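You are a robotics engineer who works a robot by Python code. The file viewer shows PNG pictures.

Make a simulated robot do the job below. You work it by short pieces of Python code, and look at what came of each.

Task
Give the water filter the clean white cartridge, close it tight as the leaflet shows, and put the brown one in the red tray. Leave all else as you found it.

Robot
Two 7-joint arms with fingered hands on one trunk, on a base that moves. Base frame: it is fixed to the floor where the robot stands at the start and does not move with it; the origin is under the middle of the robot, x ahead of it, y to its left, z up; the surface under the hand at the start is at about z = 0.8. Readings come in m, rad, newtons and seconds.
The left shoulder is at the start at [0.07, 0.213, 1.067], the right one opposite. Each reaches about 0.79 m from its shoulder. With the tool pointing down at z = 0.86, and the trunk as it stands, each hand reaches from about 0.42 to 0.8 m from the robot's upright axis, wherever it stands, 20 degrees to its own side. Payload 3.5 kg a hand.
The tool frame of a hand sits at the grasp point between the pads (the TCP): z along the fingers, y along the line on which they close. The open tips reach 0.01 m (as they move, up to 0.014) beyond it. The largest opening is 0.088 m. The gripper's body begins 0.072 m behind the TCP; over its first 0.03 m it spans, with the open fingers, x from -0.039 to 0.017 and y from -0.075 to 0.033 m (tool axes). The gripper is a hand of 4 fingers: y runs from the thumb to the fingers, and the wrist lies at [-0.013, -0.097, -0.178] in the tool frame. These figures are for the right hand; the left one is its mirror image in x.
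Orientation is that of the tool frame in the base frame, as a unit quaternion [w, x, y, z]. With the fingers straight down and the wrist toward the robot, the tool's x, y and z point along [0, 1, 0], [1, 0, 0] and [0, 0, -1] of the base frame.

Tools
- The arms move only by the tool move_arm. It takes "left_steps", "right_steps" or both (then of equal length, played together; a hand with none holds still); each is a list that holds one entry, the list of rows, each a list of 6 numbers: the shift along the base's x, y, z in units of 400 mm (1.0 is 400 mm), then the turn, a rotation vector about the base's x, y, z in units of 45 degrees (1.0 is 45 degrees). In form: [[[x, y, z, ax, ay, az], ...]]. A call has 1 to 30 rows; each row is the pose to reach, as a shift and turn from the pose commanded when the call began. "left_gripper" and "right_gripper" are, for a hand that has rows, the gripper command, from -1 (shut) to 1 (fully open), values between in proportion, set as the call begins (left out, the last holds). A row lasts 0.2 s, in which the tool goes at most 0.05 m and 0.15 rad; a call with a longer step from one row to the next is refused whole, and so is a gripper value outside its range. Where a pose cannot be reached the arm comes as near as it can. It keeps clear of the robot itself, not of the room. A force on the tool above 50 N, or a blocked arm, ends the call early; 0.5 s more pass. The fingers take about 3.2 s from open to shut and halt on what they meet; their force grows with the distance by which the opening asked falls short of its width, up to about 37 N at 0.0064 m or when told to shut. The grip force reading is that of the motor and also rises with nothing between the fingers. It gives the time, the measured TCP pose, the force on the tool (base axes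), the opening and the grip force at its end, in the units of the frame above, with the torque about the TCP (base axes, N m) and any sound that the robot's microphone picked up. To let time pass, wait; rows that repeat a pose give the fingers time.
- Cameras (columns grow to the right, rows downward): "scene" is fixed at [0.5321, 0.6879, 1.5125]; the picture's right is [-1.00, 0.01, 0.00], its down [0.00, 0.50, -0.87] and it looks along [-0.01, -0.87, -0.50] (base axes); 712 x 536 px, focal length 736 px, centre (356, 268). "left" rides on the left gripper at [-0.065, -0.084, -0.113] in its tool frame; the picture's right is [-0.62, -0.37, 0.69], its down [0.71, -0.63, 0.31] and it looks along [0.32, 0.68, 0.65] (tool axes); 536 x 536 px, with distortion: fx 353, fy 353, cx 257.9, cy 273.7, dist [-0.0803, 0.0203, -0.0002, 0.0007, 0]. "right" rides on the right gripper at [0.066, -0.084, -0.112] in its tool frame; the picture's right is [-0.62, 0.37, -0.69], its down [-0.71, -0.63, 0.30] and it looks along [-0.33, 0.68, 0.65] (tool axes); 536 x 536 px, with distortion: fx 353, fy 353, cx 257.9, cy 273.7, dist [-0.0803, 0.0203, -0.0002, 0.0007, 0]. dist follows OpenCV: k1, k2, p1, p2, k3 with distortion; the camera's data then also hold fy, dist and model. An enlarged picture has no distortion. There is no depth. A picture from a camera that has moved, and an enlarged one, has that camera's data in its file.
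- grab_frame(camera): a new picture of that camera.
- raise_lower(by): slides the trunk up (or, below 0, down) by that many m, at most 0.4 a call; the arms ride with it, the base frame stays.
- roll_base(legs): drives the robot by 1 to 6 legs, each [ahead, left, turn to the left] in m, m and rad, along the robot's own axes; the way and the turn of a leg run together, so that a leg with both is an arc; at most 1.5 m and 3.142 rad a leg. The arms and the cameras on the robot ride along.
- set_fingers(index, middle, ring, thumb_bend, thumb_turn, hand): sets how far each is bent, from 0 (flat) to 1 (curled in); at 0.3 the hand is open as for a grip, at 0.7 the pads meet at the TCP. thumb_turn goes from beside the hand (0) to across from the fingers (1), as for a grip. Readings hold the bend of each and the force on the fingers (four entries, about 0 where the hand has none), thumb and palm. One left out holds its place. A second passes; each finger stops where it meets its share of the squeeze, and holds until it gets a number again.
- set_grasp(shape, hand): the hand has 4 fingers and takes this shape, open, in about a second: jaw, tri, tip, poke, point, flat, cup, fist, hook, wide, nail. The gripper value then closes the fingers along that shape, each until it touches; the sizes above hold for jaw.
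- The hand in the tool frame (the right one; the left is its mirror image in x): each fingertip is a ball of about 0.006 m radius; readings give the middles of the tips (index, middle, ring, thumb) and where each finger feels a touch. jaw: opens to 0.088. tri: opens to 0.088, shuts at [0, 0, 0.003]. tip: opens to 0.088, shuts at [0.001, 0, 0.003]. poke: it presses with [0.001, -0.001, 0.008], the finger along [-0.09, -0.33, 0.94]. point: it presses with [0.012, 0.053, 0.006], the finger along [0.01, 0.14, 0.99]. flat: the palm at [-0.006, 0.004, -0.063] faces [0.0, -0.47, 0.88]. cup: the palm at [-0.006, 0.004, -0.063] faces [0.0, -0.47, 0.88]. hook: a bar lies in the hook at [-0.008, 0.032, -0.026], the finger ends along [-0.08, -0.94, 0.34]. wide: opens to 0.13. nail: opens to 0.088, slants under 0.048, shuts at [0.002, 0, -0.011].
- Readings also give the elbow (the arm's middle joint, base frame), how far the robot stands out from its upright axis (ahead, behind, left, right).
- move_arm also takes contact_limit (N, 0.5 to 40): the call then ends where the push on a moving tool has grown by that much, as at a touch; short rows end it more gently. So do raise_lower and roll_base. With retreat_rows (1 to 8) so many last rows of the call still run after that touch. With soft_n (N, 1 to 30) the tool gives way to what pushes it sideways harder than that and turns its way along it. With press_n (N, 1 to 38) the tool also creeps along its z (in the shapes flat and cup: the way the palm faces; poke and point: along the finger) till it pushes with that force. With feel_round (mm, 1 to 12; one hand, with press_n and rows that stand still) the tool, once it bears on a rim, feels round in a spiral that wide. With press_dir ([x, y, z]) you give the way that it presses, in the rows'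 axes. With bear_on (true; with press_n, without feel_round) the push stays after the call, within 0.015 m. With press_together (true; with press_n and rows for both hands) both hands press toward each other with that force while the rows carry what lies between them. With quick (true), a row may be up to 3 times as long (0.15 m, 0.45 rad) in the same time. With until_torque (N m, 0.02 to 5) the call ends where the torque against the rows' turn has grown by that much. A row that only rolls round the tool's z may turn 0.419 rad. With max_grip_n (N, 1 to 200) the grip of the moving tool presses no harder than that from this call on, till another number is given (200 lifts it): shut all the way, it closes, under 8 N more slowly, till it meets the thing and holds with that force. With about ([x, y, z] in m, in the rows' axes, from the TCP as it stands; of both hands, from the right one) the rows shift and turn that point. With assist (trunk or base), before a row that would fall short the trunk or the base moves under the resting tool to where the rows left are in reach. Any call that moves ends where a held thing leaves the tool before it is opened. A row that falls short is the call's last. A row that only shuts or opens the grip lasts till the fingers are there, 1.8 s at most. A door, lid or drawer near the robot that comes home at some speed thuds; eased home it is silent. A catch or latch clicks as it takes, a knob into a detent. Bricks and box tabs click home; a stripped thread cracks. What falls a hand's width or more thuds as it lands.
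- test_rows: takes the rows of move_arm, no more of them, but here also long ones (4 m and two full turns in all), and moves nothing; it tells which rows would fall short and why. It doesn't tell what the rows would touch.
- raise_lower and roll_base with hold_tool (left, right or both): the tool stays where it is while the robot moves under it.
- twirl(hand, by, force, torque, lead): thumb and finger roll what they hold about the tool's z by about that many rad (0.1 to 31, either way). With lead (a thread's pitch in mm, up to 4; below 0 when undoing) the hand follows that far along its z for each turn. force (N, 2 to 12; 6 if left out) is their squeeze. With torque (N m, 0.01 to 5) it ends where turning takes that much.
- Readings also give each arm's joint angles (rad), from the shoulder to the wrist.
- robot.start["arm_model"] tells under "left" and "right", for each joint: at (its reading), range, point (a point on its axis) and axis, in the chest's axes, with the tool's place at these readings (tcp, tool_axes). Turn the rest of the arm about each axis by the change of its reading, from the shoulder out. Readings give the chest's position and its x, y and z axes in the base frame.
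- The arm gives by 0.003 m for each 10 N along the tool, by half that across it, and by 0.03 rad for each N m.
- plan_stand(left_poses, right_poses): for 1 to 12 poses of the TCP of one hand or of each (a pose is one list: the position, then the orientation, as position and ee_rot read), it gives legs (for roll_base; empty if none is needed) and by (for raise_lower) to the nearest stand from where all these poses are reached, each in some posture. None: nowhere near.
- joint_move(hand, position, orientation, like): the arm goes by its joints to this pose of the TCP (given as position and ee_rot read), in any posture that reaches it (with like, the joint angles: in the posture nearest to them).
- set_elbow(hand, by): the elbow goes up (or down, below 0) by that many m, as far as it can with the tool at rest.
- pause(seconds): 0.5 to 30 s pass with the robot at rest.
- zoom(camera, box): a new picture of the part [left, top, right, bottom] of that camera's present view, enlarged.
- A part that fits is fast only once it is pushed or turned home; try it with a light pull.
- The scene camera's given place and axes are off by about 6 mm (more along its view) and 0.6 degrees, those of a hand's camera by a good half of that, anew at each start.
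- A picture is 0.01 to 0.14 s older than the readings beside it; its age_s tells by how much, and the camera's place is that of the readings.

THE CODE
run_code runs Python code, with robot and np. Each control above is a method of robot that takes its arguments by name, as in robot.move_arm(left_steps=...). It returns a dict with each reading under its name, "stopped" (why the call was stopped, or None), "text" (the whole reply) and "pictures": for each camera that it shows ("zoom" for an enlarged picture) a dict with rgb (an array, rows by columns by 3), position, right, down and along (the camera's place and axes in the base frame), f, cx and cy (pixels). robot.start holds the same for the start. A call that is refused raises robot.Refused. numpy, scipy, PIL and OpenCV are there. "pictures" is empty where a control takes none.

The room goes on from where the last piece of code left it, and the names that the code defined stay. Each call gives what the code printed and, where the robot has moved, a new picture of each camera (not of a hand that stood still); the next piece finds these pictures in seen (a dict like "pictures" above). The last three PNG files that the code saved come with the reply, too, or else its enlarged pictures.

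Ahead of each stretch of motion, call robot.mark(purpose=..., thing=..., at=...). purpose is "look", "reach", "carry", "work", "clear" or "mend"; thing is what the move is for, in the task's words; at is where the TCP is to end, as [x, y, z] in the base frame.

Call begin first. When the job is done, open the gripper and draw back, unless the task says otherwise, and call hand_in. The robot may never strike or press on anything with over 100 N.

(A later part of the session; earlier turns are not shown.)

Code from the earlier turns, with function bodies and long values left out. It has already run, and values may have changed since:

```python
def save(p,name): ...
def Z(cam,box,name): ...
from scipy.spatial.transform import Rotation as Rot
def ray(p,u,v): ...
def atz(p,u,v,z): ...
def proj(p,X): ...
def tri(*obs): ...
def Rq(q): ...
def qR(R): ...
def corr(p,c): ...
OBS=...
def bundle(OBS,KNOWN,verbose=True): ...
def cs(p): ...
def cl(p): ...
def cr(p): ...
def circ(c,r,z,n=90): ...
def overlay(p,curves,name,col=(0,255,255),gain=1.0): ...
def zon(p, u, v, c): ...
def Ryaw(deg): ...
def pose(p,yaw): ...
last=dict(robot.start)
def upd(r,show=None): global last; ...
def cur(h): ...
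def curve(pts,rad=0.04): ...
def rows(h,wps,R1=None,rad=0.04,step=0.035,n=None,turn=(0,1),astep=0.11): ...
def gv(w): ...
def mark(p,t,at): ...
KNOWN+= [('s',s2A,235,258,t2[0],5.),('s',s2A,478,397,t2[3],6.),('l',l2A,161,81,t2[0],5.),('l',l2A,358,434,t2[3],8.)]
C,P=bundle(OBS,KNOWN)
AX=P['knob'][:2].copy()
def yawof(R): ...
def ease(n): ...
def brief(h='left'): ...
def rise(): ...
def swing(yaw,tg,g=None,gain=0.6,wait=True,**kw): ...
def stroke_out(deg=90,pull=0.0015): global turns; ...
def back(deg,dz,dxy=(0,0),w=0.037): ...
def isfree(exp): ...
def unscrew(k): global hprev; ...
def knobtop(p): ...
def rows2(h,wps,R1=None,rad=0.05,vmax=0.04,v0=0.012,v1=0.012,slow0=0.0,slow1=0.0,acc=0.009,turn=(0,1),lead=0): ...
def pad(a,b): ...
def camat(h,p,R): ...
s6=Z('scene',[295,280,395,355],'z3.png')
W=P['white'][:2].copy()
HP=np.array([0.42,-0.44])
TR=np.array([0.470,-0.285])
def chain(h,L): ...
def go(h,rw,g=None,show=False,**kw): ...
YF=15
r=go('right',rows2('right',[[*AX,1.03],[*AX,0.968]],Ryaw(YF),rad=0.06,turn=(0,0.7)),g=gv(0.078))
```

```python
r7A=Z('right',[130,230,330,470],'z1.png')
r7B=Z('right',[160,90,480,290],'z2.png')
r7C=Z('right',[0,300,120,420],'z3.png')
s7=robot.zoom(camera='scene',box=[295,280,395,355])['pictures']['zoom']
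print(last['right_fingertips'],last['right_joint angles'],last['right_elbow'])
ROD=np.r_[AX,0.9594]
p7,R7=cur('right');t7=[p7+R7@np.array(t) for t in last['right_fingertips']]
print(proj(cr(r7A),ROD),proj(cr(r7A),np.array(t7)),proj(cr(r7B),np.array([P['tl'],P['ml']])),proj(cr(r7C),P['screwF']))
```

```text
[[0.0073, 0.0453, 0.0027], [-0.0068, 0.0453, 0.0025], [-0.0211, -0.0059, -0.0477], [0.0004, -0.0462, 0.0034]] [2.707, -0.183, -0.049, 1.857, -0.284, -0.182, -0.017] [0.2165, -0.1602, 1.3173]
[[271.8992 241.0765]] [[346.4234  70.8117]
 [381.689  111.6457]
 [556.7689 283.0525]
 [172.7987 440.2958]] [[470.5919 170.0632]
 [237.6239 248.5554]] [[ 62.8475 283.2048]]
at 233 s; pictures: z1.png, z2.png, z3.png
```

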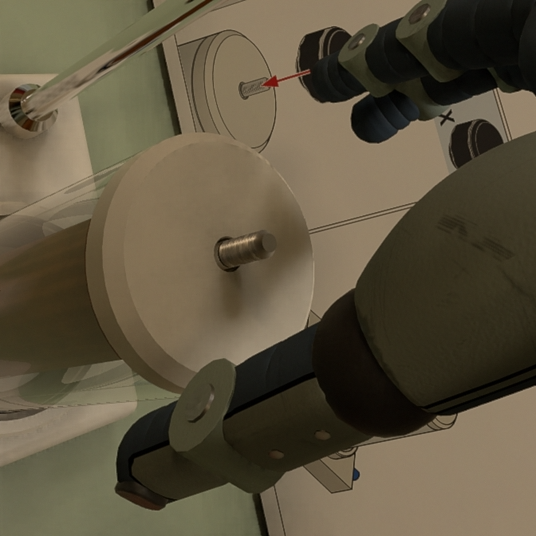

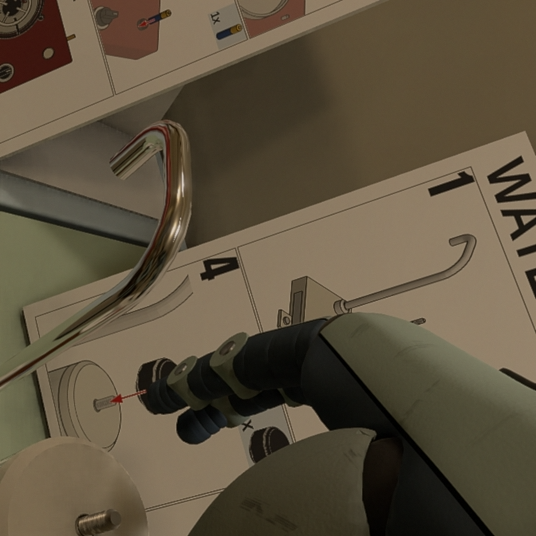

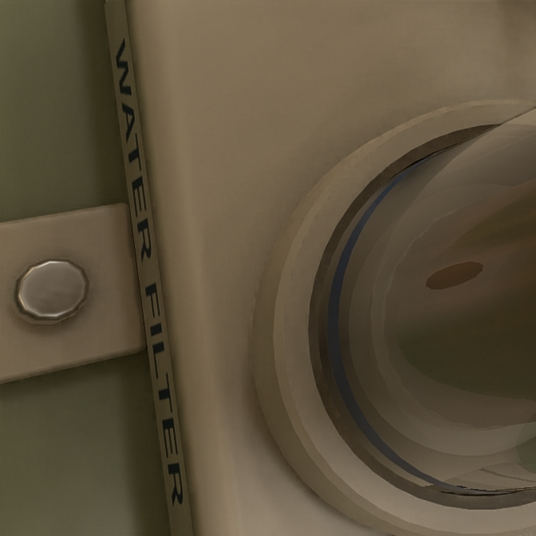

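```python
OBS['screwF'].append(('r',r7C,51.5,290.5))
OBS['tl'].append(('r',r7B,471,167));OBS['ml'].append(('r',r7B,236,248))
OBS['rod']=[('s',s6,338.5,336),('r',r7A,268.5,242)]
OBS['caphole']=[('s',s6,340,400),('r',r7A,227.5,254.5)]
KNOWN+=[('r',r7A,377,120,t7[1],4.),('r',r7A,337,76,t7[0],5.)]
C,P=bundle(OBS,KNOWN)
```

```text
{'s': array([-0.0015, -0.006 ,  0.0003, -0.0021, -0.0069,  0.0039]), 'l': array([ 0.0006,  0.0018, -0.0044, -0.0028,  0.0031, -0.0056]), 'r': array([ 0.0036, -0.0006, -0.0003,  0.0023, -0.0013, -0.0002])} 15.312201113330893
knob [ 0.5532 -0.1285  0.9661] [0.0004 0.0005 0.0007] [array([0.8, 0.4]), array([-0.2, -0.4])]
screwF [ 0.5089 -0.0866  0.8078] [0.0004 0.0004 0.001 ] [array([0.8, 0.2]), array([-0.1,  0.1]), array([ 0. , -0.2]), array([ 0.4, -0.2])]
screwB [ 0.6132 -0.134   0.8067] [0.0006 0.0009 0.0011] [array([-0.1, -0.1]), array([-0.1,  0.1])]
cross12 [ 0.708  -0.1948  0.9262] [0.0009 0.0008 0.0011] [array([-0.5, -0.6]), array([0.6, 0.2]), array([-0.1,  0.5])]
tl [ 0.823  -0.1001  1.0401] [0.001  0.0008 0.0009] [array([-0.1, -0.4]), array([-0.9,  0.9]), array([0. , 1.1])]
ml [ 0.7632 -0.0729  0.9265] [0.001  0.0008 0.001 ] [array([-0.2, -0.1]), array([0.2, 0.8]), array([0.6, 0.2])]
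b45 [ 0.6481 -0.1678  0.8125] [0.0008 0.0009 0.0014] [array([0.2, 0.1]), array([-0.1, -0.2])]
tab1 [ 0.7484 -0.1224  0.9388] [0.0009 0.0009 0.0011] [array([-0.2, -0.2]), array([0.2, 0.3])]
tab5 [ 0.6329 -0.2184  0.8238] [0.0007 0.0007 0.0011] [array([-1. ,  0.2]), array([ 0. , -0.6]), array([-1.2, -0.3]), array([ 0.3, -0.8])]
tab2 [ 0.691  -0.2477  0.9357] [0.0009 0.0008 0.001 ] [array([-0.4, -0.4]), array([0.7, 0.4]), array([-0.3,  0.3])]
arr2 [ 0.6968 -0.2702  0.9588] [0.0008 0.0008 0.0009] [array([0.1, 1. ]), array([ 1.5, -0.6]), array([0.2, 0. ]), array([-1.3,  1.2])]
arr3 [ 0.6416 -0.3931  0.9607] [0.0008 0.0009 0.0009] [array([1.3, 0.7]), array([-0.3,  1. ]), array([-1.9,  0.1])]
holeA [ 0.6028 -0.3859  0.8951] [0.0007 0.0009 0.0009] [array([-0.2,  0. ]), array([ 0.3, -0.3]), array([0.5, 0. ])]
holeB [ 0.5663 -0.3695  0.8261] [0.0007 0.0009 0.001 ] [array([ 0. , -0.2]), array([-0. ,  0.1]), array([-0. ,  0.2])]
c1 [ 0.6178 -0.343   0.8877] [0.0007 0.0008 0.0009] [array([-0.5,  0.5]), array([-0.2, -0.4]), array([ 0.4, -0.9])]
c2 [ 0.5888 -0.3296  0.8337] [0.0007 0.0009 0.001 ] [array([-0. , -0.5]), array([-0.2,  0.3]), array([-0.1,  0.5])]
c3 [ 0.5515 -0.4125  0.8335] [0.0007 0.0009 0.001 ] [array([-0.5, -0.4]), array([-0.5,  0.1]), array([0.3, 0.1])]
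c4 [ 0.5799 -0.4254  0.8878] [0.0007 0.0009 0.001 ] [array([-0.6, -0. ]), array([-0.6, -0. ]), array([ 0.3, -0.5])]
br [ 0.5371 -0.4123  0.8119] [0.0007 0.001  0.001 ] [array([ 0.6, -0.6]), array([0.3, 0.3]), array([-0.2,  0.9])]
tr [ 0.6678 -0.4807  1.0652] [0.0011 0.0013 0.0012] [array([0. , 0.2]), array([ 0.2, -0. ])]
tcorner [ 0.2523 -0.4964  0.7995] [0.0007 0.0008 0.0016] [array([-0.1, -0. ]), array([-0.,  0.])]
white [ 0.5618 -0.5126  0.912 ] [0.0008 0.0008 0.001 ] [array([0.4, 0.7]), array([ 0.8, -0.2])]
cross23 [ 0.6529 -0.3178  0.9251] [0.0009 0.0009 0.001 ] [array([ 0.7, -0.4]), array([1.1, 0.4]), array([-0.6, -0.2])]
rod [ 0.5532 -0.1277  0.9603] [0.0005 0.0006 0.0007] [array([-0.1, -0.1]), array([-0.2,  0. ])]
caphole [ 0.5532 -0.128   0.9456] [0.0005 0.0006 0.0007] [array([-0.5, -0.5]), array([-0.8,  0.1])]
[-1.7659  1.1421]
[-0.1975  2.1004]
[3.4141 1.8446]
[-2.2563 -3.1791]
[ 5.103  -2.5989]
[-4.2007 -1.8516]
[ 1.5959 -3.6317]
[ 6.0427 -0.7305]
at 233 s; pictures: none, as the robot has not moved
```

```python
AX=np.array([0.5532,-0.1283]); W=P['white'][:2].copy(); ROD=np.r_[AX,0.960]
mark('reach','housing of the water filter',[*AX,0.936])
go('right',rows2('right',[[*AX,0.936]],vmax=0.012,v0=0.008,v1=0.005),g=gv(0.068))
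if np.linalg.norm(cur('right')[0][:2]-AX)<0.003:
    r=go('right',[[[0]*6]],g=-1,max_grip_n=14,show=True)
r8=Z('right',[130,200,390,460],'z1.png')
s8=Z('scene',[280,270,420,375],'z3.png')
l8=Z('left',[170,40,370,240],'z2.png')
```

```text
t 234.4 p [ 0.5526 -0.128   0.933 ] yaw 15.0 tilt [ 0.0007 -0.0056] open 0.0672 gf 0.0 F [0.2, -0.2, -0.4] T [0.01, -0.01, 0.0] ff [0.1, 0.0, 0.0, 0.0, 0.1, 0.1] stop None []
time: 235.9
right_position: [0.5527, -0.1279, 0.9331]
right_ee_rot: [0.002, 0.609, 0.793, -0.002]
right_wrist_force: [-0.7, -0.9, -0.5]
right_mean force: [-0.03, -0.06, 0.13]
right_wrist_torque: [0.0, 0.06, 0.04]
right_opening: 0.0497
right_gripper_force: 13.7
right_shape: tri
right_bend: [0.46, 0.46, 0.98, 0.49, 1.0]
right_finger forces: [6.8, 6.3, 0.1, 0.0, 13.3, 0.1]
right_fingertips: [[0.0071, 0.0327, 0.0035], [-0.0077, 0.0329, 0.0026], [-0.021, -0.0063, -0.0512], [-0.0007, -0.031, 0.0028]]
right_touch: [[0.0072, 0.029, 0.0028], [-0.0068, 0.0295, 0.0027], -, [-0.0002, -0.0269, 0.0024]]
right_joint angles: [2.63, -0.187, -0.049, 1.876, -0.272, -0.089, -0.033]
right_elbow: [0.2343, -0.1596, 1.3053]
right joints allow a turn about the tool's z of: [0.349, -1.745]
robot x, y, heading: [-0.0022, 0.0019, 0.002]
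chest position: [0.0043, 0.0011, 1.0668]
at 236 s; pictures: scene, right, z1.png, z3.png, z2.png
```

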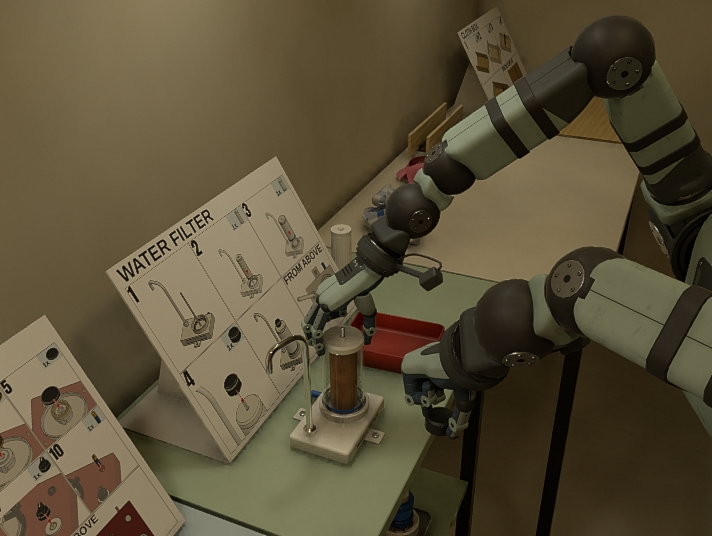

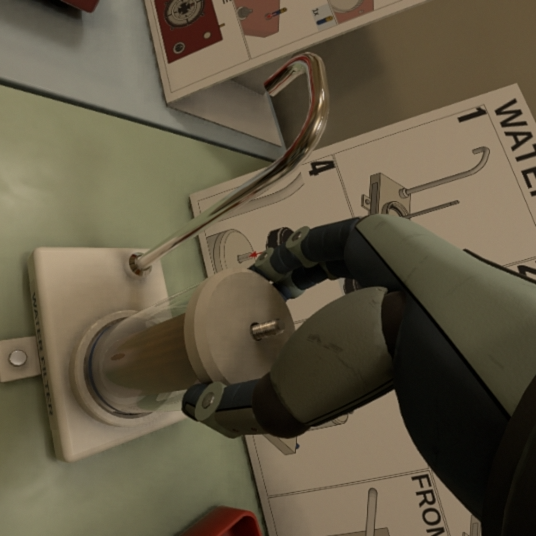

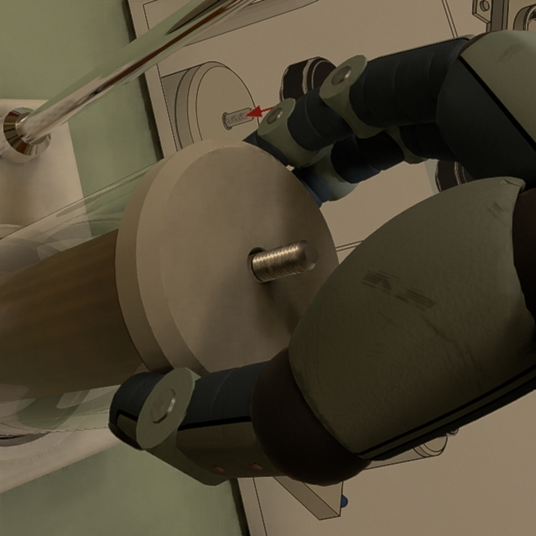

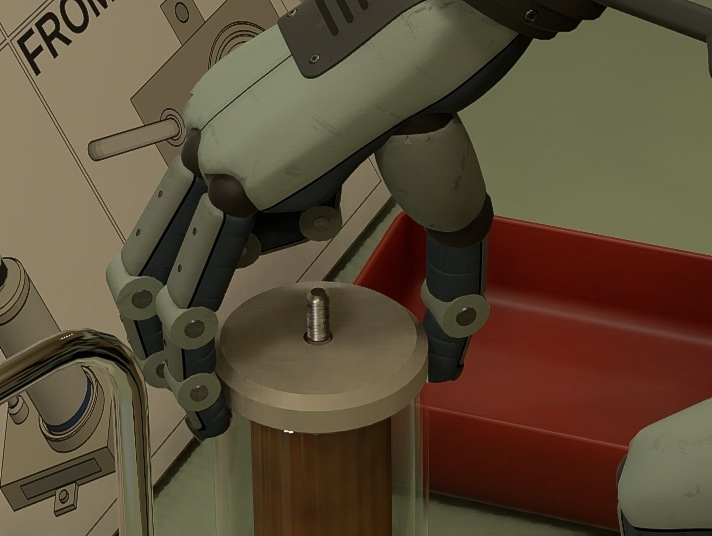

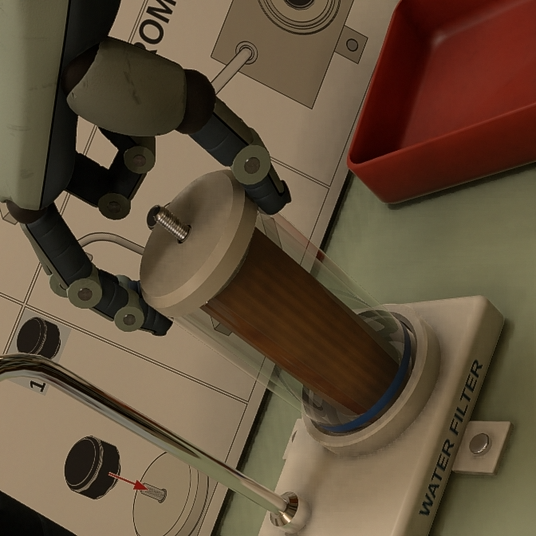

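```python
HG_p,HG_R=cur('right')
mark('carry','housing (lift off and stand on the table)',[*HP,0.912])
r=go('right',rows2('right',[HG_p+[0,0,0.02]],vmax=0.005,v0=0.005,v1=0.005),contact_limit=12)
if r['stopped'] is None:
    r=go('right',rows2('right',[HG_p+[0,0,0.165]],vmax=0.025,v0=0.01,v1=0.015))
r9=Z('right',[0,170,340,510],'z1.png')
s9=Z('scene',[220,190,480,440],'z3.png')
l9=Z('left',[40,0,360,240],'z2.png')
```

```text
t 237.2 p [ 0.554  -0.1284  0.9538] yaw 15.0 tilt [ 0.002 -0.004] open 0.0493 gf 13.7 F [0.9, -0.3, -0.6] T [0.0, -0.01, -0.02] ff [6.8, 6.3, 0.0, 0.0, 13.1, 0.0] stop None []
t 239.1 p [ 0.5513 -0.1287  1.097 ] yaw 15.0 tilt [ 0.0007 -0.0056] open 0.0493 gf 14.1 F [0.6, 0.3, -1.1] T [-0.01, 0.0, 0.02] ff [6.8, 6.3, 0.0, 0.1, 13.0, 0.0] stop None []
at 239 s; pictures: scene, right, z1.png, z3.png, z2.png
```

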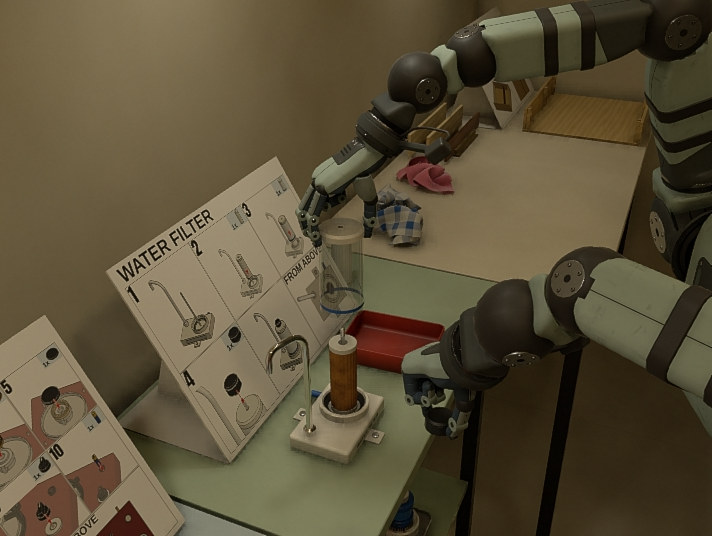

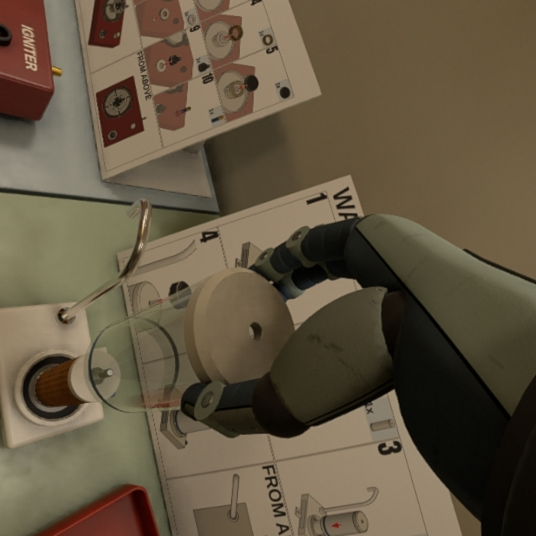

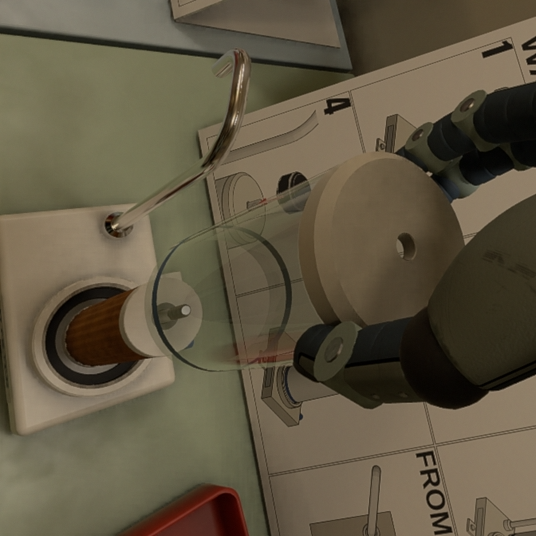

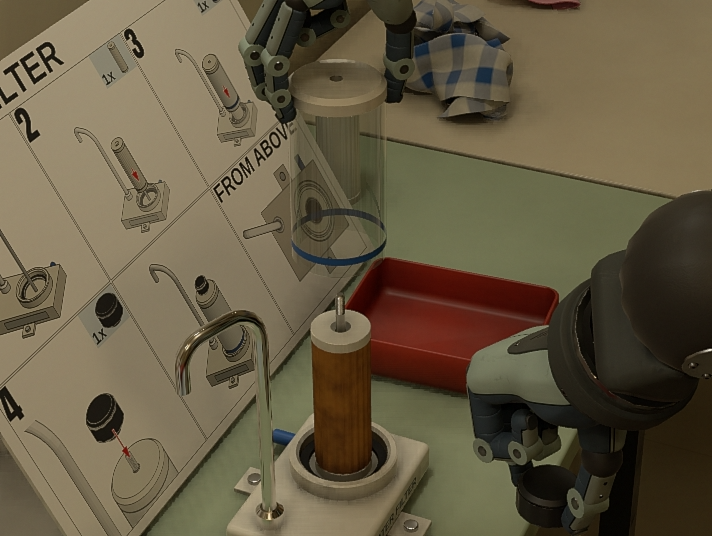

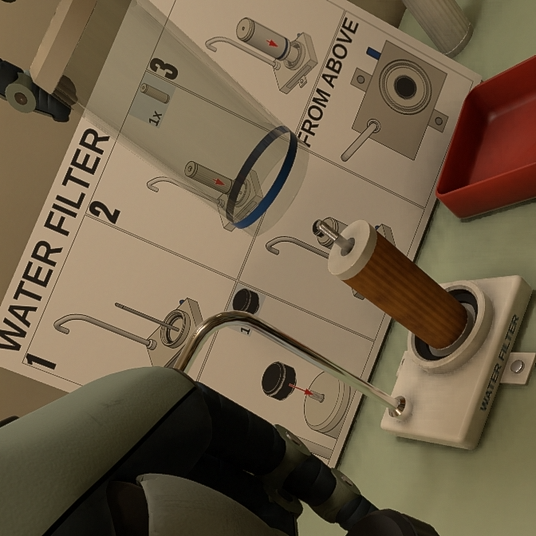

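```python
s9A=Z('scene',[285,270,405,360],'z1.png')
s9B=Z('scene',[290,355,400,437],'z2.png')
l9A=Z('left',[210,110,350,250],'z3.png')
overlay(cs(s9A),[circ(AX,.029,0.986),circ(AX,.019,0.934)],'z1.png',gain=1.5)
print(zon(cs(s9),340.5,325,AX))
```

```text
(np.float64(0.9361560853525505), np.float64(9.624775434242444e-05))
at 239 s; pictures: z2.png, z3.png, z1.png
```

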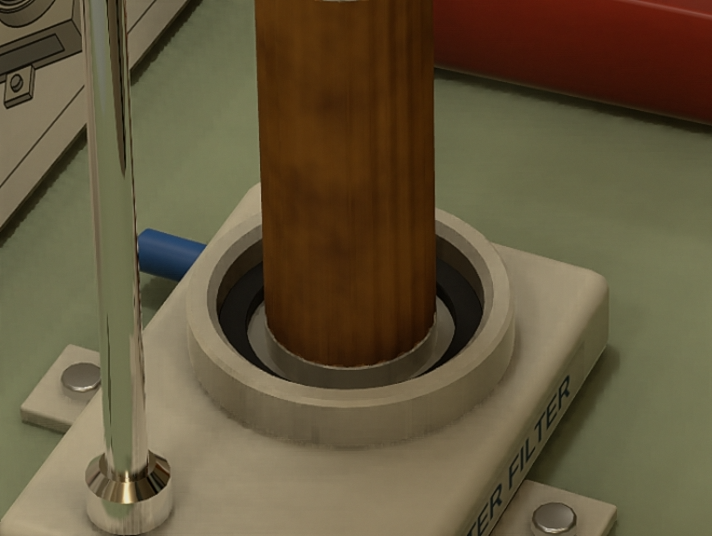

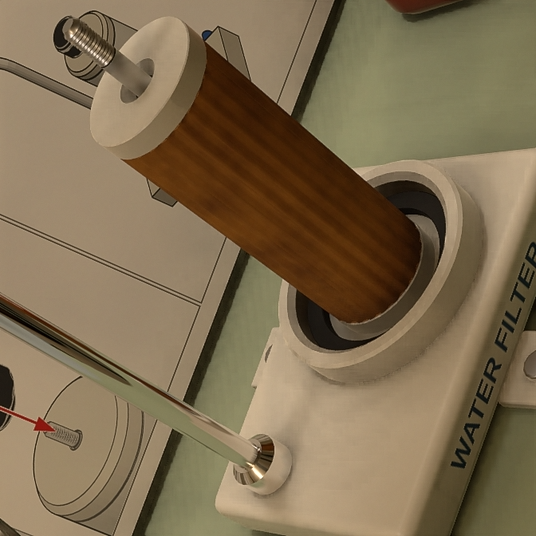

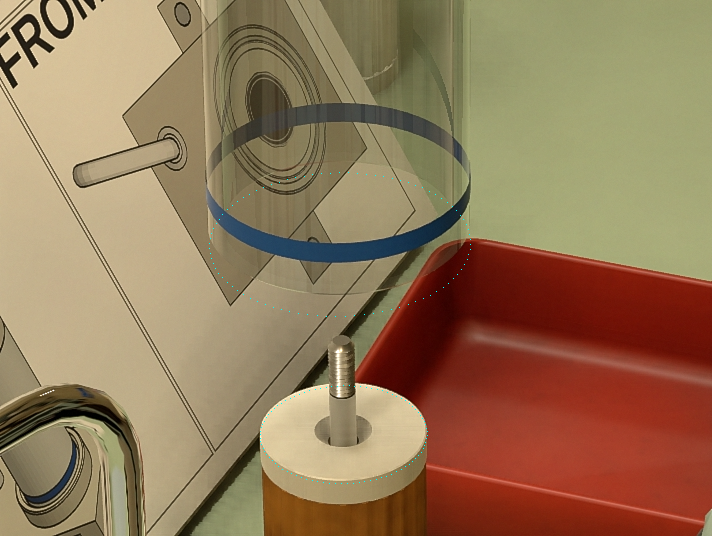

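```python
YH=0
mark('carry','housing (stand on the table)',[*HP,0.906])
r=go('right',rows2('right',[[0.51,-0.23,1.092],[*HP,1.02],[*HP,0.916]],Ryaw(YH),rad=0.07,v1=0.01))
p,_=cur('right')
r=go('right',rows2('right',[[p[0],p[1],0.901]],vmax=0.0025,v0=0.0025,v1=0.0025),contact_limit=2.0)
s10=Z('scene',[360,200,500,305],'z1.png')
r10=Z('right',[0,170,340,510],'z2.png')
```

```text
t 243.0 p [ 0.4202 -0.4399  0.9181] yaw 0.3 tilt [-0.0057  0.0056] open 0.0493 gf 13.9 F [-0.7, 0.2, 0.0] T [0.01, -0.01, 0.0] ff [6.9, 6.3, 0.0, 0.0, 13.0, 0.0] stop None []
t 244.8 p [ 0.4207 -0.4404  0.9072] yaw 0.3 tilt [-0.0057  0.0056] open 0.0496 gf 13.8 F [0.0, -0.3, -0.1] T [0.0, 0.01, 0.0] ff [6.7, 6.8, 0.1, 0.0, 13.5, 0.1] stop stopped in row 6 (right hand): the force on the tool changed by as much as was asked; the commanded pose now lies on the row's line, as far along as the tool got []
  >> stopped in row 6 (right hand): the force on the tool changed by as much as was asked; the commanded pose now lies on the row's line, as far along as the tool got
at 245 s; pictures: scene, right, z1.png, z2.png
```

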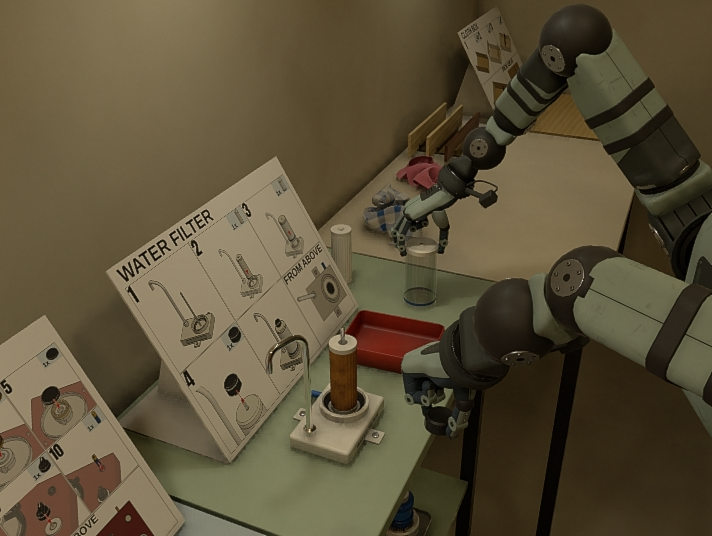

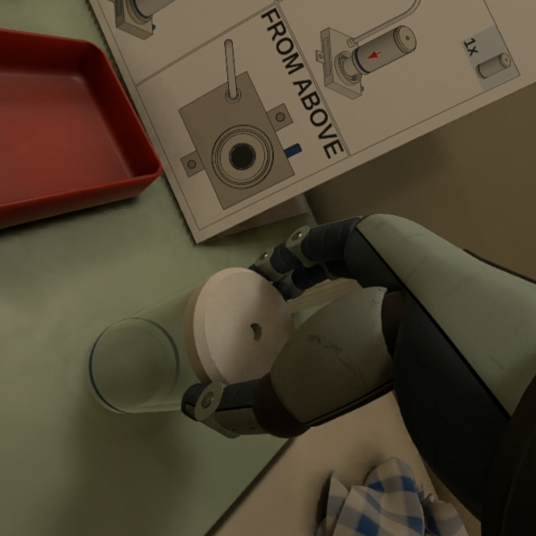

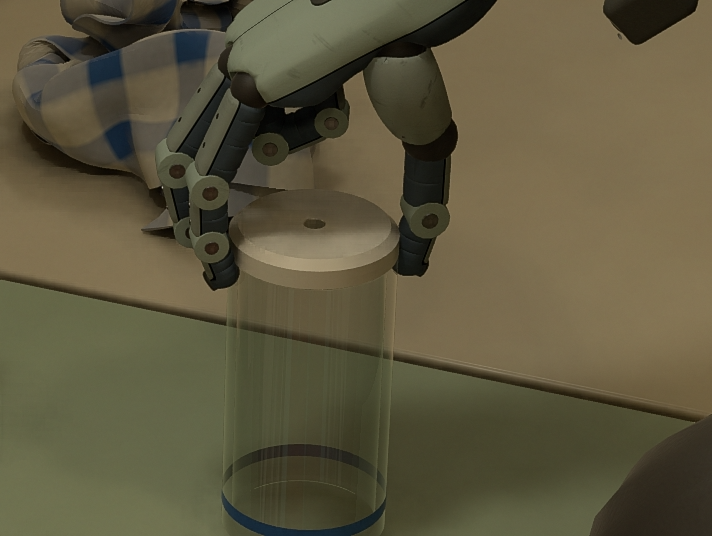

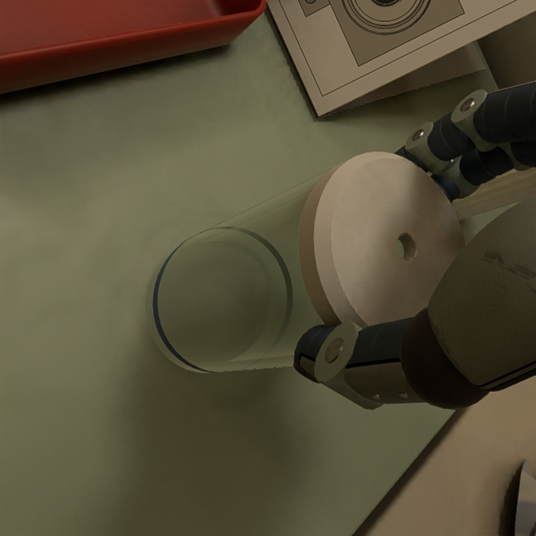

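```python
HS_p,HS_R=cur('right')
mark('clear','housing',HS_p)
go('right',[[[0]*6]],g=gv(0.070))
BR=AX+[-0.0003,0]
mark('reach','brown cartridge',[*BR,0.923])
p,_=cur('right')
go('right',rows2('right',[[p[0],p[1],0.985],[*BR,1.025],[*BR,0.955]],Ryaw(YF),rad=0.045,turn=(0.1,0.8)))
go('right',rows2('right',[[*BR,0.924]],vmax=0.008,v0=0.008,v1=0.005),g=gv(0.048))
if np.linalg.norm(cur('right')[0][:2]-BR)<0.0025:
    r=go('right',[[[0]*6]],g=-1,max_grip_n=10,show=True)
r11=Z('right',[0,170,340,510],'z1.png')
s11=Z('scene',[280,270,420,375],'z3.png')
l11=Z('left',[170,40,370,240],'z2.png')
```

```text
t 246.2 p [ 0.4208 -0.4405  0.9071] yaw 0.3 tilt [-0.0057  0.0056] open 0.0704 gf 0.0 F [0.28, -0.01, 0.06] T [0.01, -0.01, 0.0] ff [0.0, 0.1, 0.1, 0.0, 0.0, 0.0] stop None []
t 250.0 p [ 0.5518 -0.1285  0.9561] yaw 14.7 tilt [ 0.0076 -0.0033] open 0.0704 gf 0.1 F [0.1, 0.1, -0.5] T [-0.05, -0.01, 0.01] ff [0.1, 0.0, 0.1, 0.1, 0.0, 0.0] stop None []
t 251.4 p [ 0.5535 -0.1273  0.9224] yaw 14.7 tilt [ 0.0076 -0.0033] open 0.0478 gf 0.0 F [-0.3, 1.7, 0.7] T [-0.02, 0.01, -0.01] ff [0.0, 0.1, 0.0, 0.1, 0.0, 0.0] stop None []
time: 253.1
right_position: [0.5534, -0.1274, 0.9226]
right_ee_rot: [0.004, 0.611, 0.792, 0.001]
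right_wrist_force: [0.3, -1.0, 0.7]
right_mean force: [-0.13, -0.18, 0.16]
right_wrist_torque: [0.0, 0.01, -0.03]
right_opening: 0.0309
right_gripper_force: 10.3
right_shape: tri
right_bend: [0.57, 0.57, 0.98, 0.55, 1.0]
right_finger forces: [5.0, 4.9, 0.1, 0.0, 9.6, 0.0]
right_fingertips: [[0.0066, 0.0196, 0.0023], [-0.0065, 0.0208, 0.0033], [-0.0201, -0.0058, -0.0507], [0.0001, -0.0227, 0.0024]]
right_touch: [[0.0058, 0.0164, 0.0028], [-0.0072, 0.0169, 0.0035], -, [0.0003, -0.0192, 0.0018]]
right_joint angles: [2.604, -0.199, -0.058, 1.88, -0.279, -0.052, -0.024]
right_elbow: [0.2451, -0.1555, 1.3002]
right joints allow a turn about the tool's z of: [0.175, -1.745]
robot x, y, heading: [-0.0022, 0.0019, 0.002]
chest position: [0.0025, 0.0004, 1.0669]
at 253 s; pictures: scene, right, z1.png, z3.png, z2.png
```

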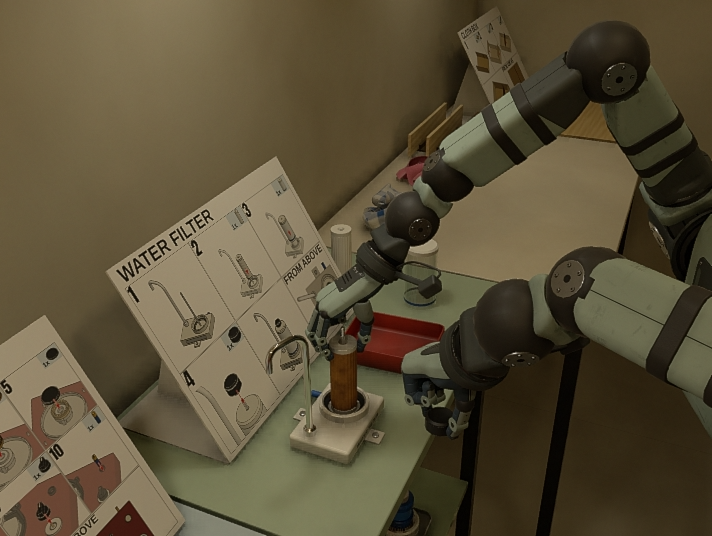

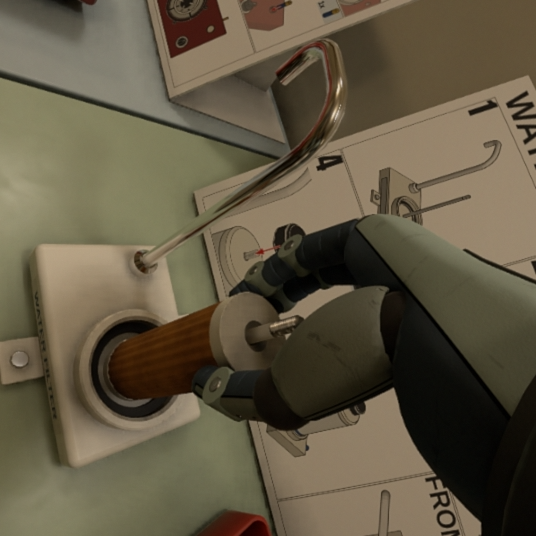

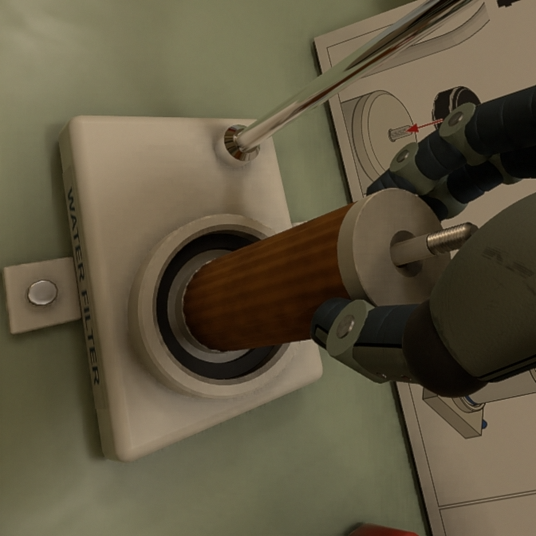

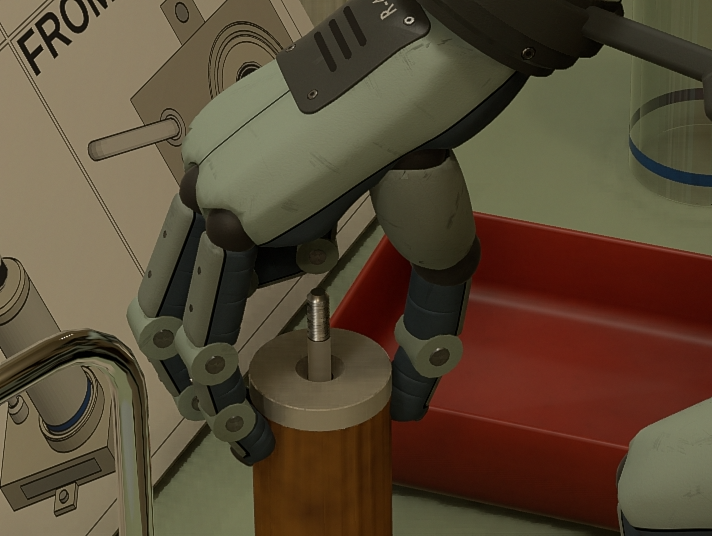

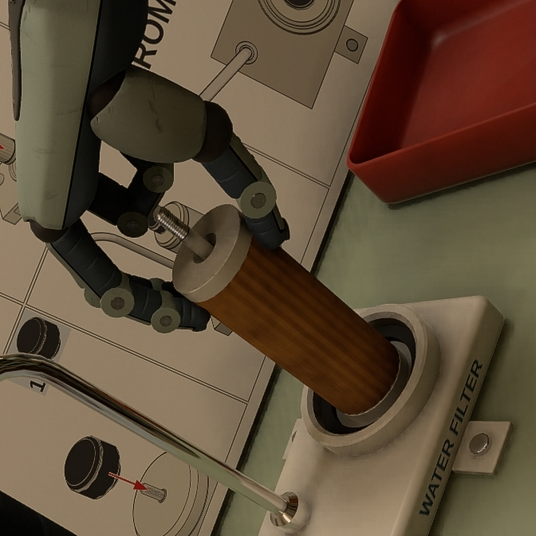

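```python
BG_p,BG_R=cur('right')
TR=np.array([0.474,-0.286])
mark('carry','brown cartridge (to the red tray)',[*TR,0.903])
rw=rows2('right',[BG_p+[0,0,0.185],[*TR,1.06],[*TR,0.914]],Ryaw(10),rad=[0.035,0.07],v0=0.014,slow0=0.13,v1=0.01,turn=(0.4,0.9))
print(len(rw[0]))
r=go('right',rw)
if r['stopped'] is None:
    p,_=cur('right')
    r=go('right',rows2('right',[[p[0],p[1],0.897]],vmax=0.0025,v0=0.0025,v1=0.0025),contact_limit=2.5)
r12=Z('right',[0,170,340,510],'z1.png')
s12=Z('scene',[290,250,490,400],'z3.png')
l12=Z('left',[220,0,460,240],'z2.png')
```

```text
21
t 258.0 p [ 0.4735 -0.2857  0.9146] yaw 10.1 tilt [-0.0005  0.0056] open 0.0302 gf 9.9 F [-0.1, 0.2, -2.0] T [-0.04, 0.02, 0.0] ff [3.7, 4.7, 0.1, 0.0, 9.0, 0.1] stop None []
t 259.7 p [ 0.4745 -0.2872  0.905 ] yaw 10.1 tilt [-0.0005  0.0056] open 0.0295 gf 9.8 F [0.2, 0.8, -0.6] T [0.02, -0.03, 0.02] ff [4.1, 4.9, 0.1, 0.0, 9.4, 0.1] stop stopped in row 6 (right hand): the force on the tool changed by as much as was asked; the commanded pose now lies on the row's line, as far along as the tool got []
  >> stopped in row 6 (right hand): the force on the tool changed by as much as was asked; the commanded pose now lies on the row's line, as far along as the tool got
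at 260 s; pictures: scene, right, z1.png, z3.png, z2.png
```

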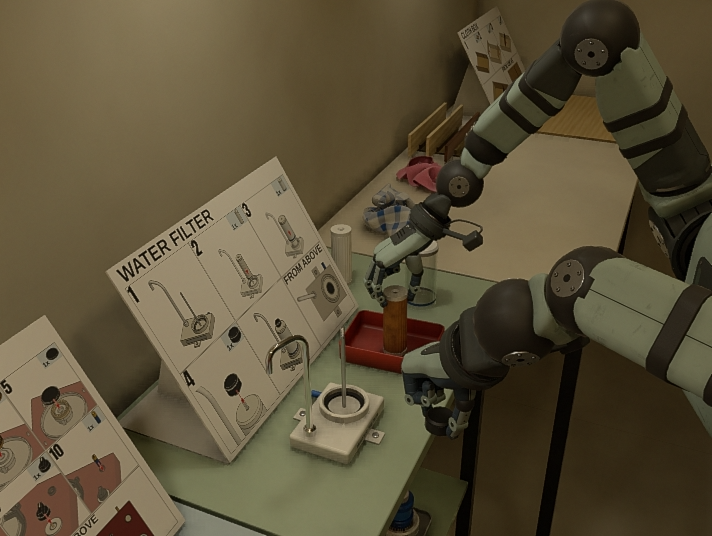

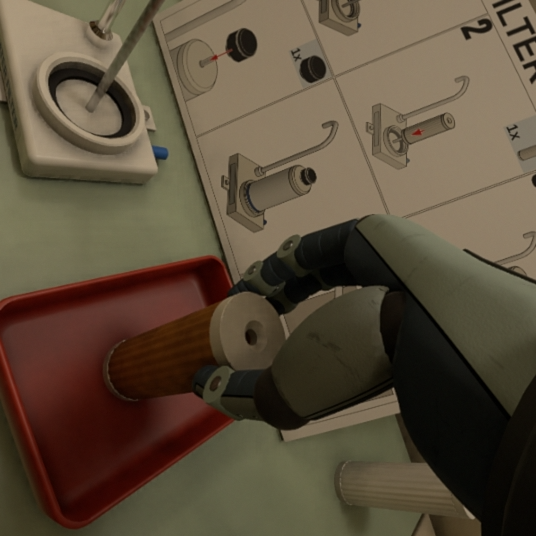

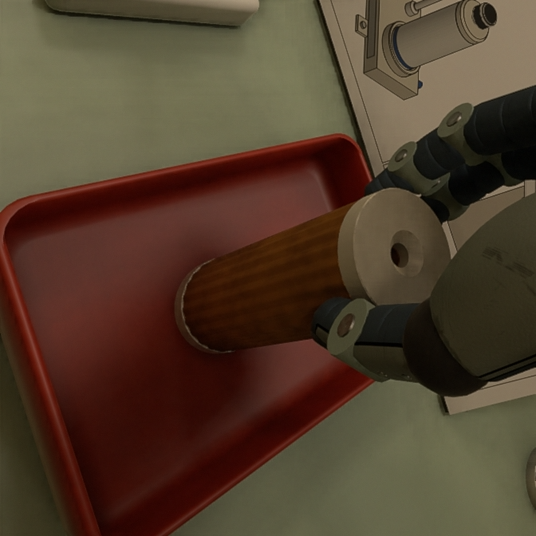

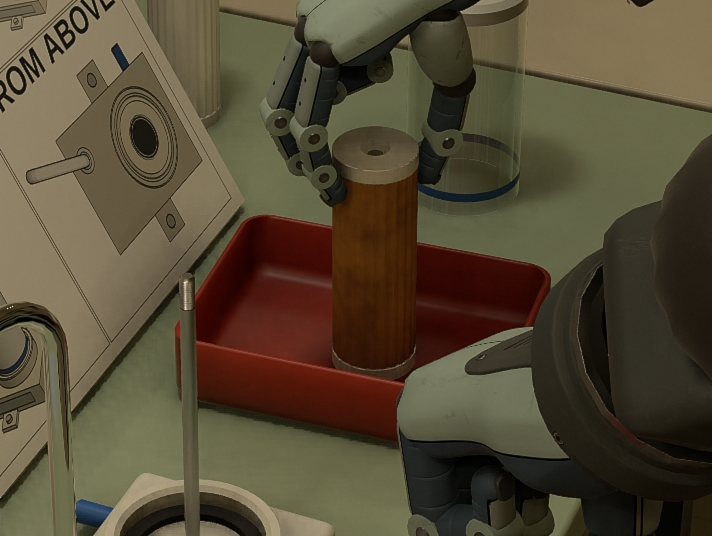

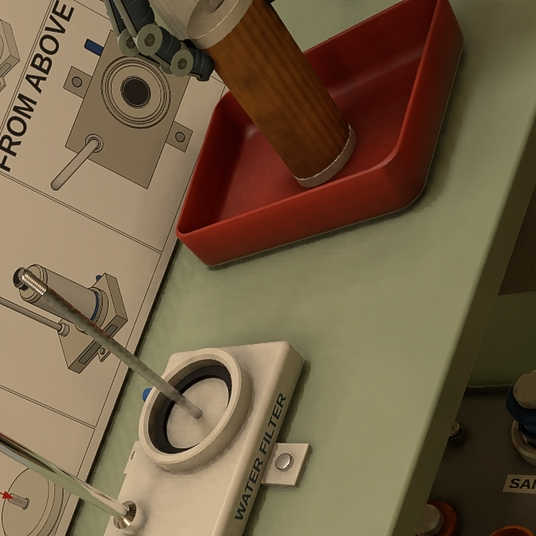

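```python
p,_=cur('right')
mark('clear','brown cartridge',p)
go('right',[[[0]*6]],g=gv(0.056))
YW=-18
Wg=W+Ryaw(YW)[:2,1]*0.001
mark('reach','white cartridge',[*Wg,0.900])
go('right',rows2('right',[[p[0],p[1],0.975],[0.495,-0.465,0.99],[*Wg,0.985],[*Wg,0.935]],Ryaw(YW),rad=[0.04,0.06,0.035],turn=(0.12,0.8)))
r13=Z('right',[60,220,320,480],'z1.png')
s13=Z('scene',[280,180,420,285],'z3.png')
overlay(cr(r13),[circ(W,.019,.80),circ(W,.019,0.912),circ(W,.0065,0.912)],'z1.png',gain=1.3)
```

```text
t 261.1 p [ 0.4746 -0.2872  0.9048] yaw 10.1 tilt [-0.0005  0.0056] open 0.0559 gf 0.1 F [-0.14, 0.04, 0.3] T [0.03, 0.04, 0.0] ff [0.1, 0.0, 0.0, 0.1, 0.1, 0.0] stop None []
t 264.4 p [ 0.5599 -0.5102  0.9371] yaw -18.0 tilt [-0.0004 -0.0028] open 0.0562 gf 0.0 F [-0.3, -0.3, 0.2] T [0.0, 0.01, 0.0] ff [0.0, 0.0, 0.1, 0.0, 0.0, 0.0] stop None []
at 264 s; pictures: scene, right, z3.png, z1.png
```

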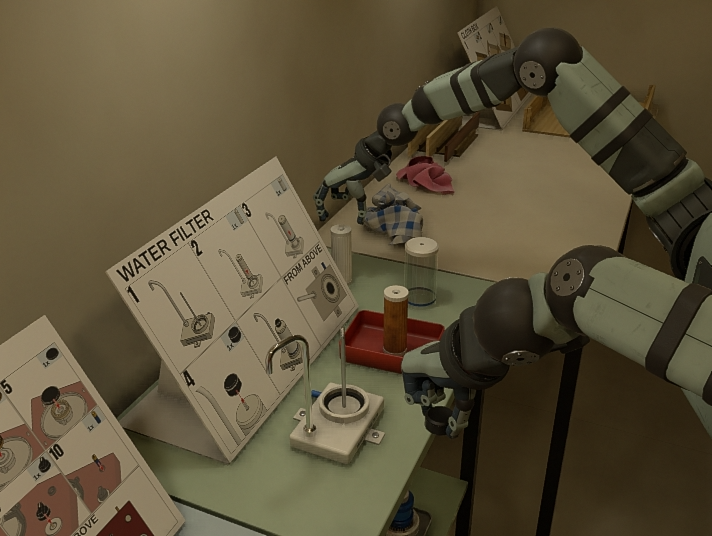

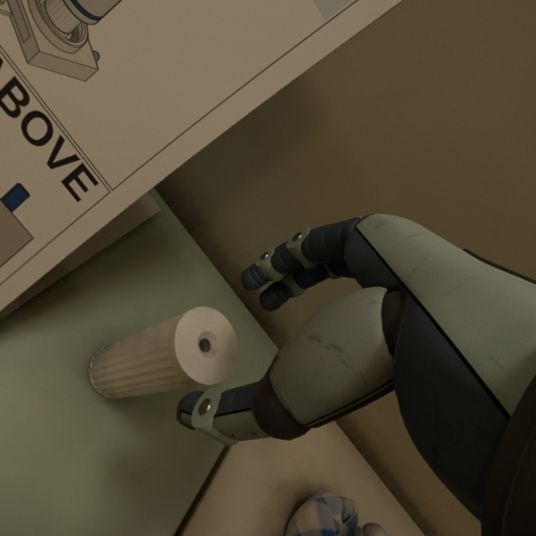

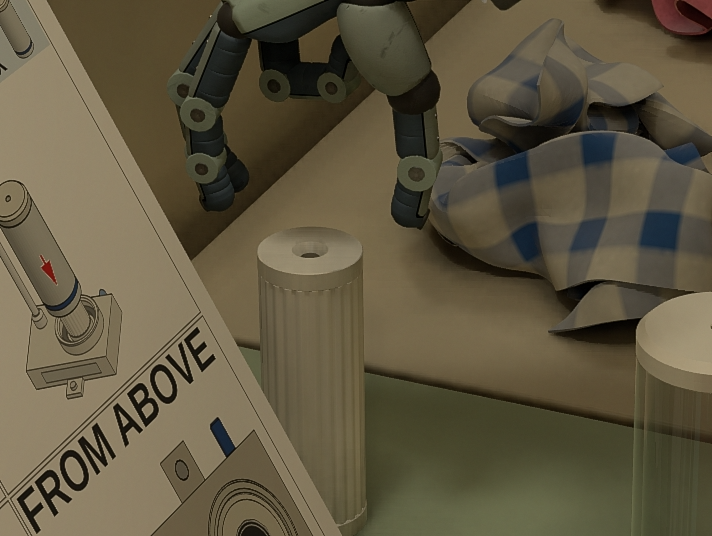

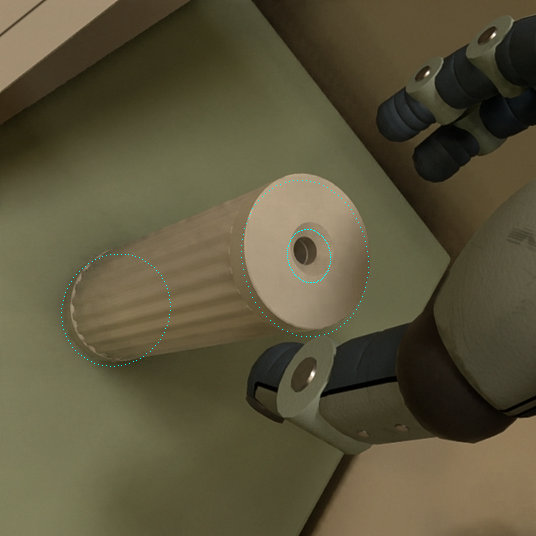

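```python
print('brown check',atz(cr(r11),405,252,0.9345),BG_p, tri((cr(r11),405,252),(cs(s11),320,369.5)))
Wn=atz(cr(r13),309.5,249,0.912); print(Wn,tri((cr(r13),309.5,249),(cs(s13),309.5,250)))
Wt=tri((cr(r13),309.5,249),(cs(s13),309.5,250))[0]
Wg=(Wn[:2]+Wt[:2])/2
print(Wg)
if np.linalg.norm(Wg-W)<0.004:
    mark('reach','white cartridge',[*Wg,0.901])
    go('right',rows2('right',[[*Wg,0.9015]],vmax=0.009,v0=0.008,v1=0.005),g=gv(0.048))
    if np.linalg.norm(cur('right')[0][:2]-Wg)<0.0022:
        r=go('right',[[[0]*6]],g=-1,max_grip_n=10,show=True)
r14=Z('right',[0,170,340,510],'z1.png')
s14=Z('scene',[280,180,420,285],'z3.png')
```

```text
brown check [ 0.5522 -0.1278  0.9345] [ 0.5534 -0.1274  0.9226] (array([ 0.5529, -0.1281,  0.9344]), [0.000436958272839325, 0.00043695827283931515])
[ 0.5633 -0.5122  0.912 ] (array([ 0.5624, -0.5114,  0.9129]), [0.00041628135069277474, 0.00041628135069265645])
[ 0.5629 -0.5118]
t 265.8 p [ 0.5636 -0.513   0.9003] yaw -18.0 tilt [-0.0004 -0.0028] open 0.0471 gf 0.1 F [0.5, -0.2, -0.5] T [-0.01, -0.03, 0.01] ff [0.1, 0.0, 0.1, 0.1, 0.0, 0.0] stop None []
time: 267.5
right_position: [0.5638, -0.5126, 0.9005]
right_ee_rot: [0.001, 0.809, 0.588, -0.001]
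right_wrist_force: [-0.8, -0.5, -0.1]
right_mean force: [0.23, -0.04, 0.02]
right_wrist_torque: [0.04, 0.01, 0.0]
right_opening: 0.0312
right_gripper_force: 7.1
right_shape: tri
right_bend: [0.57, 0.57, 0.99, 0.55, 1.0]
right_finger forces: [3.9, 4.0, 0.0, 0.0, 7.5, 0.1]
right_fingertips: [[0.0078, 0.0197, 0.0032], [-0.0069, 0.0215, 0.0035], [-0.0209, -0.0066, -0.0506], [0.0002, -0.0219, 0.0015]]
right_touch: [[0.0067, 0.0169, 0.0028], [-0.0063, 0.0176, 0.0033], -, [-0.0004, -0.0185, 0.0019]]
right_joint angles: [2.347, 0.37, -0.62, 1.4, -0.398, -0.229, -0.075]
right_elbow: [0.2795, -0.3334, 1.2392]
right joints allow a turn about the tool's z of: [1.92, -0.873]
robot x, y, heading: [-0.0022, 0.0019, 0.002]
chest position: [0.0038, 0.0003, 1.0673]
at 268 s; pictures: scene, right, z1.png, z3.png
```

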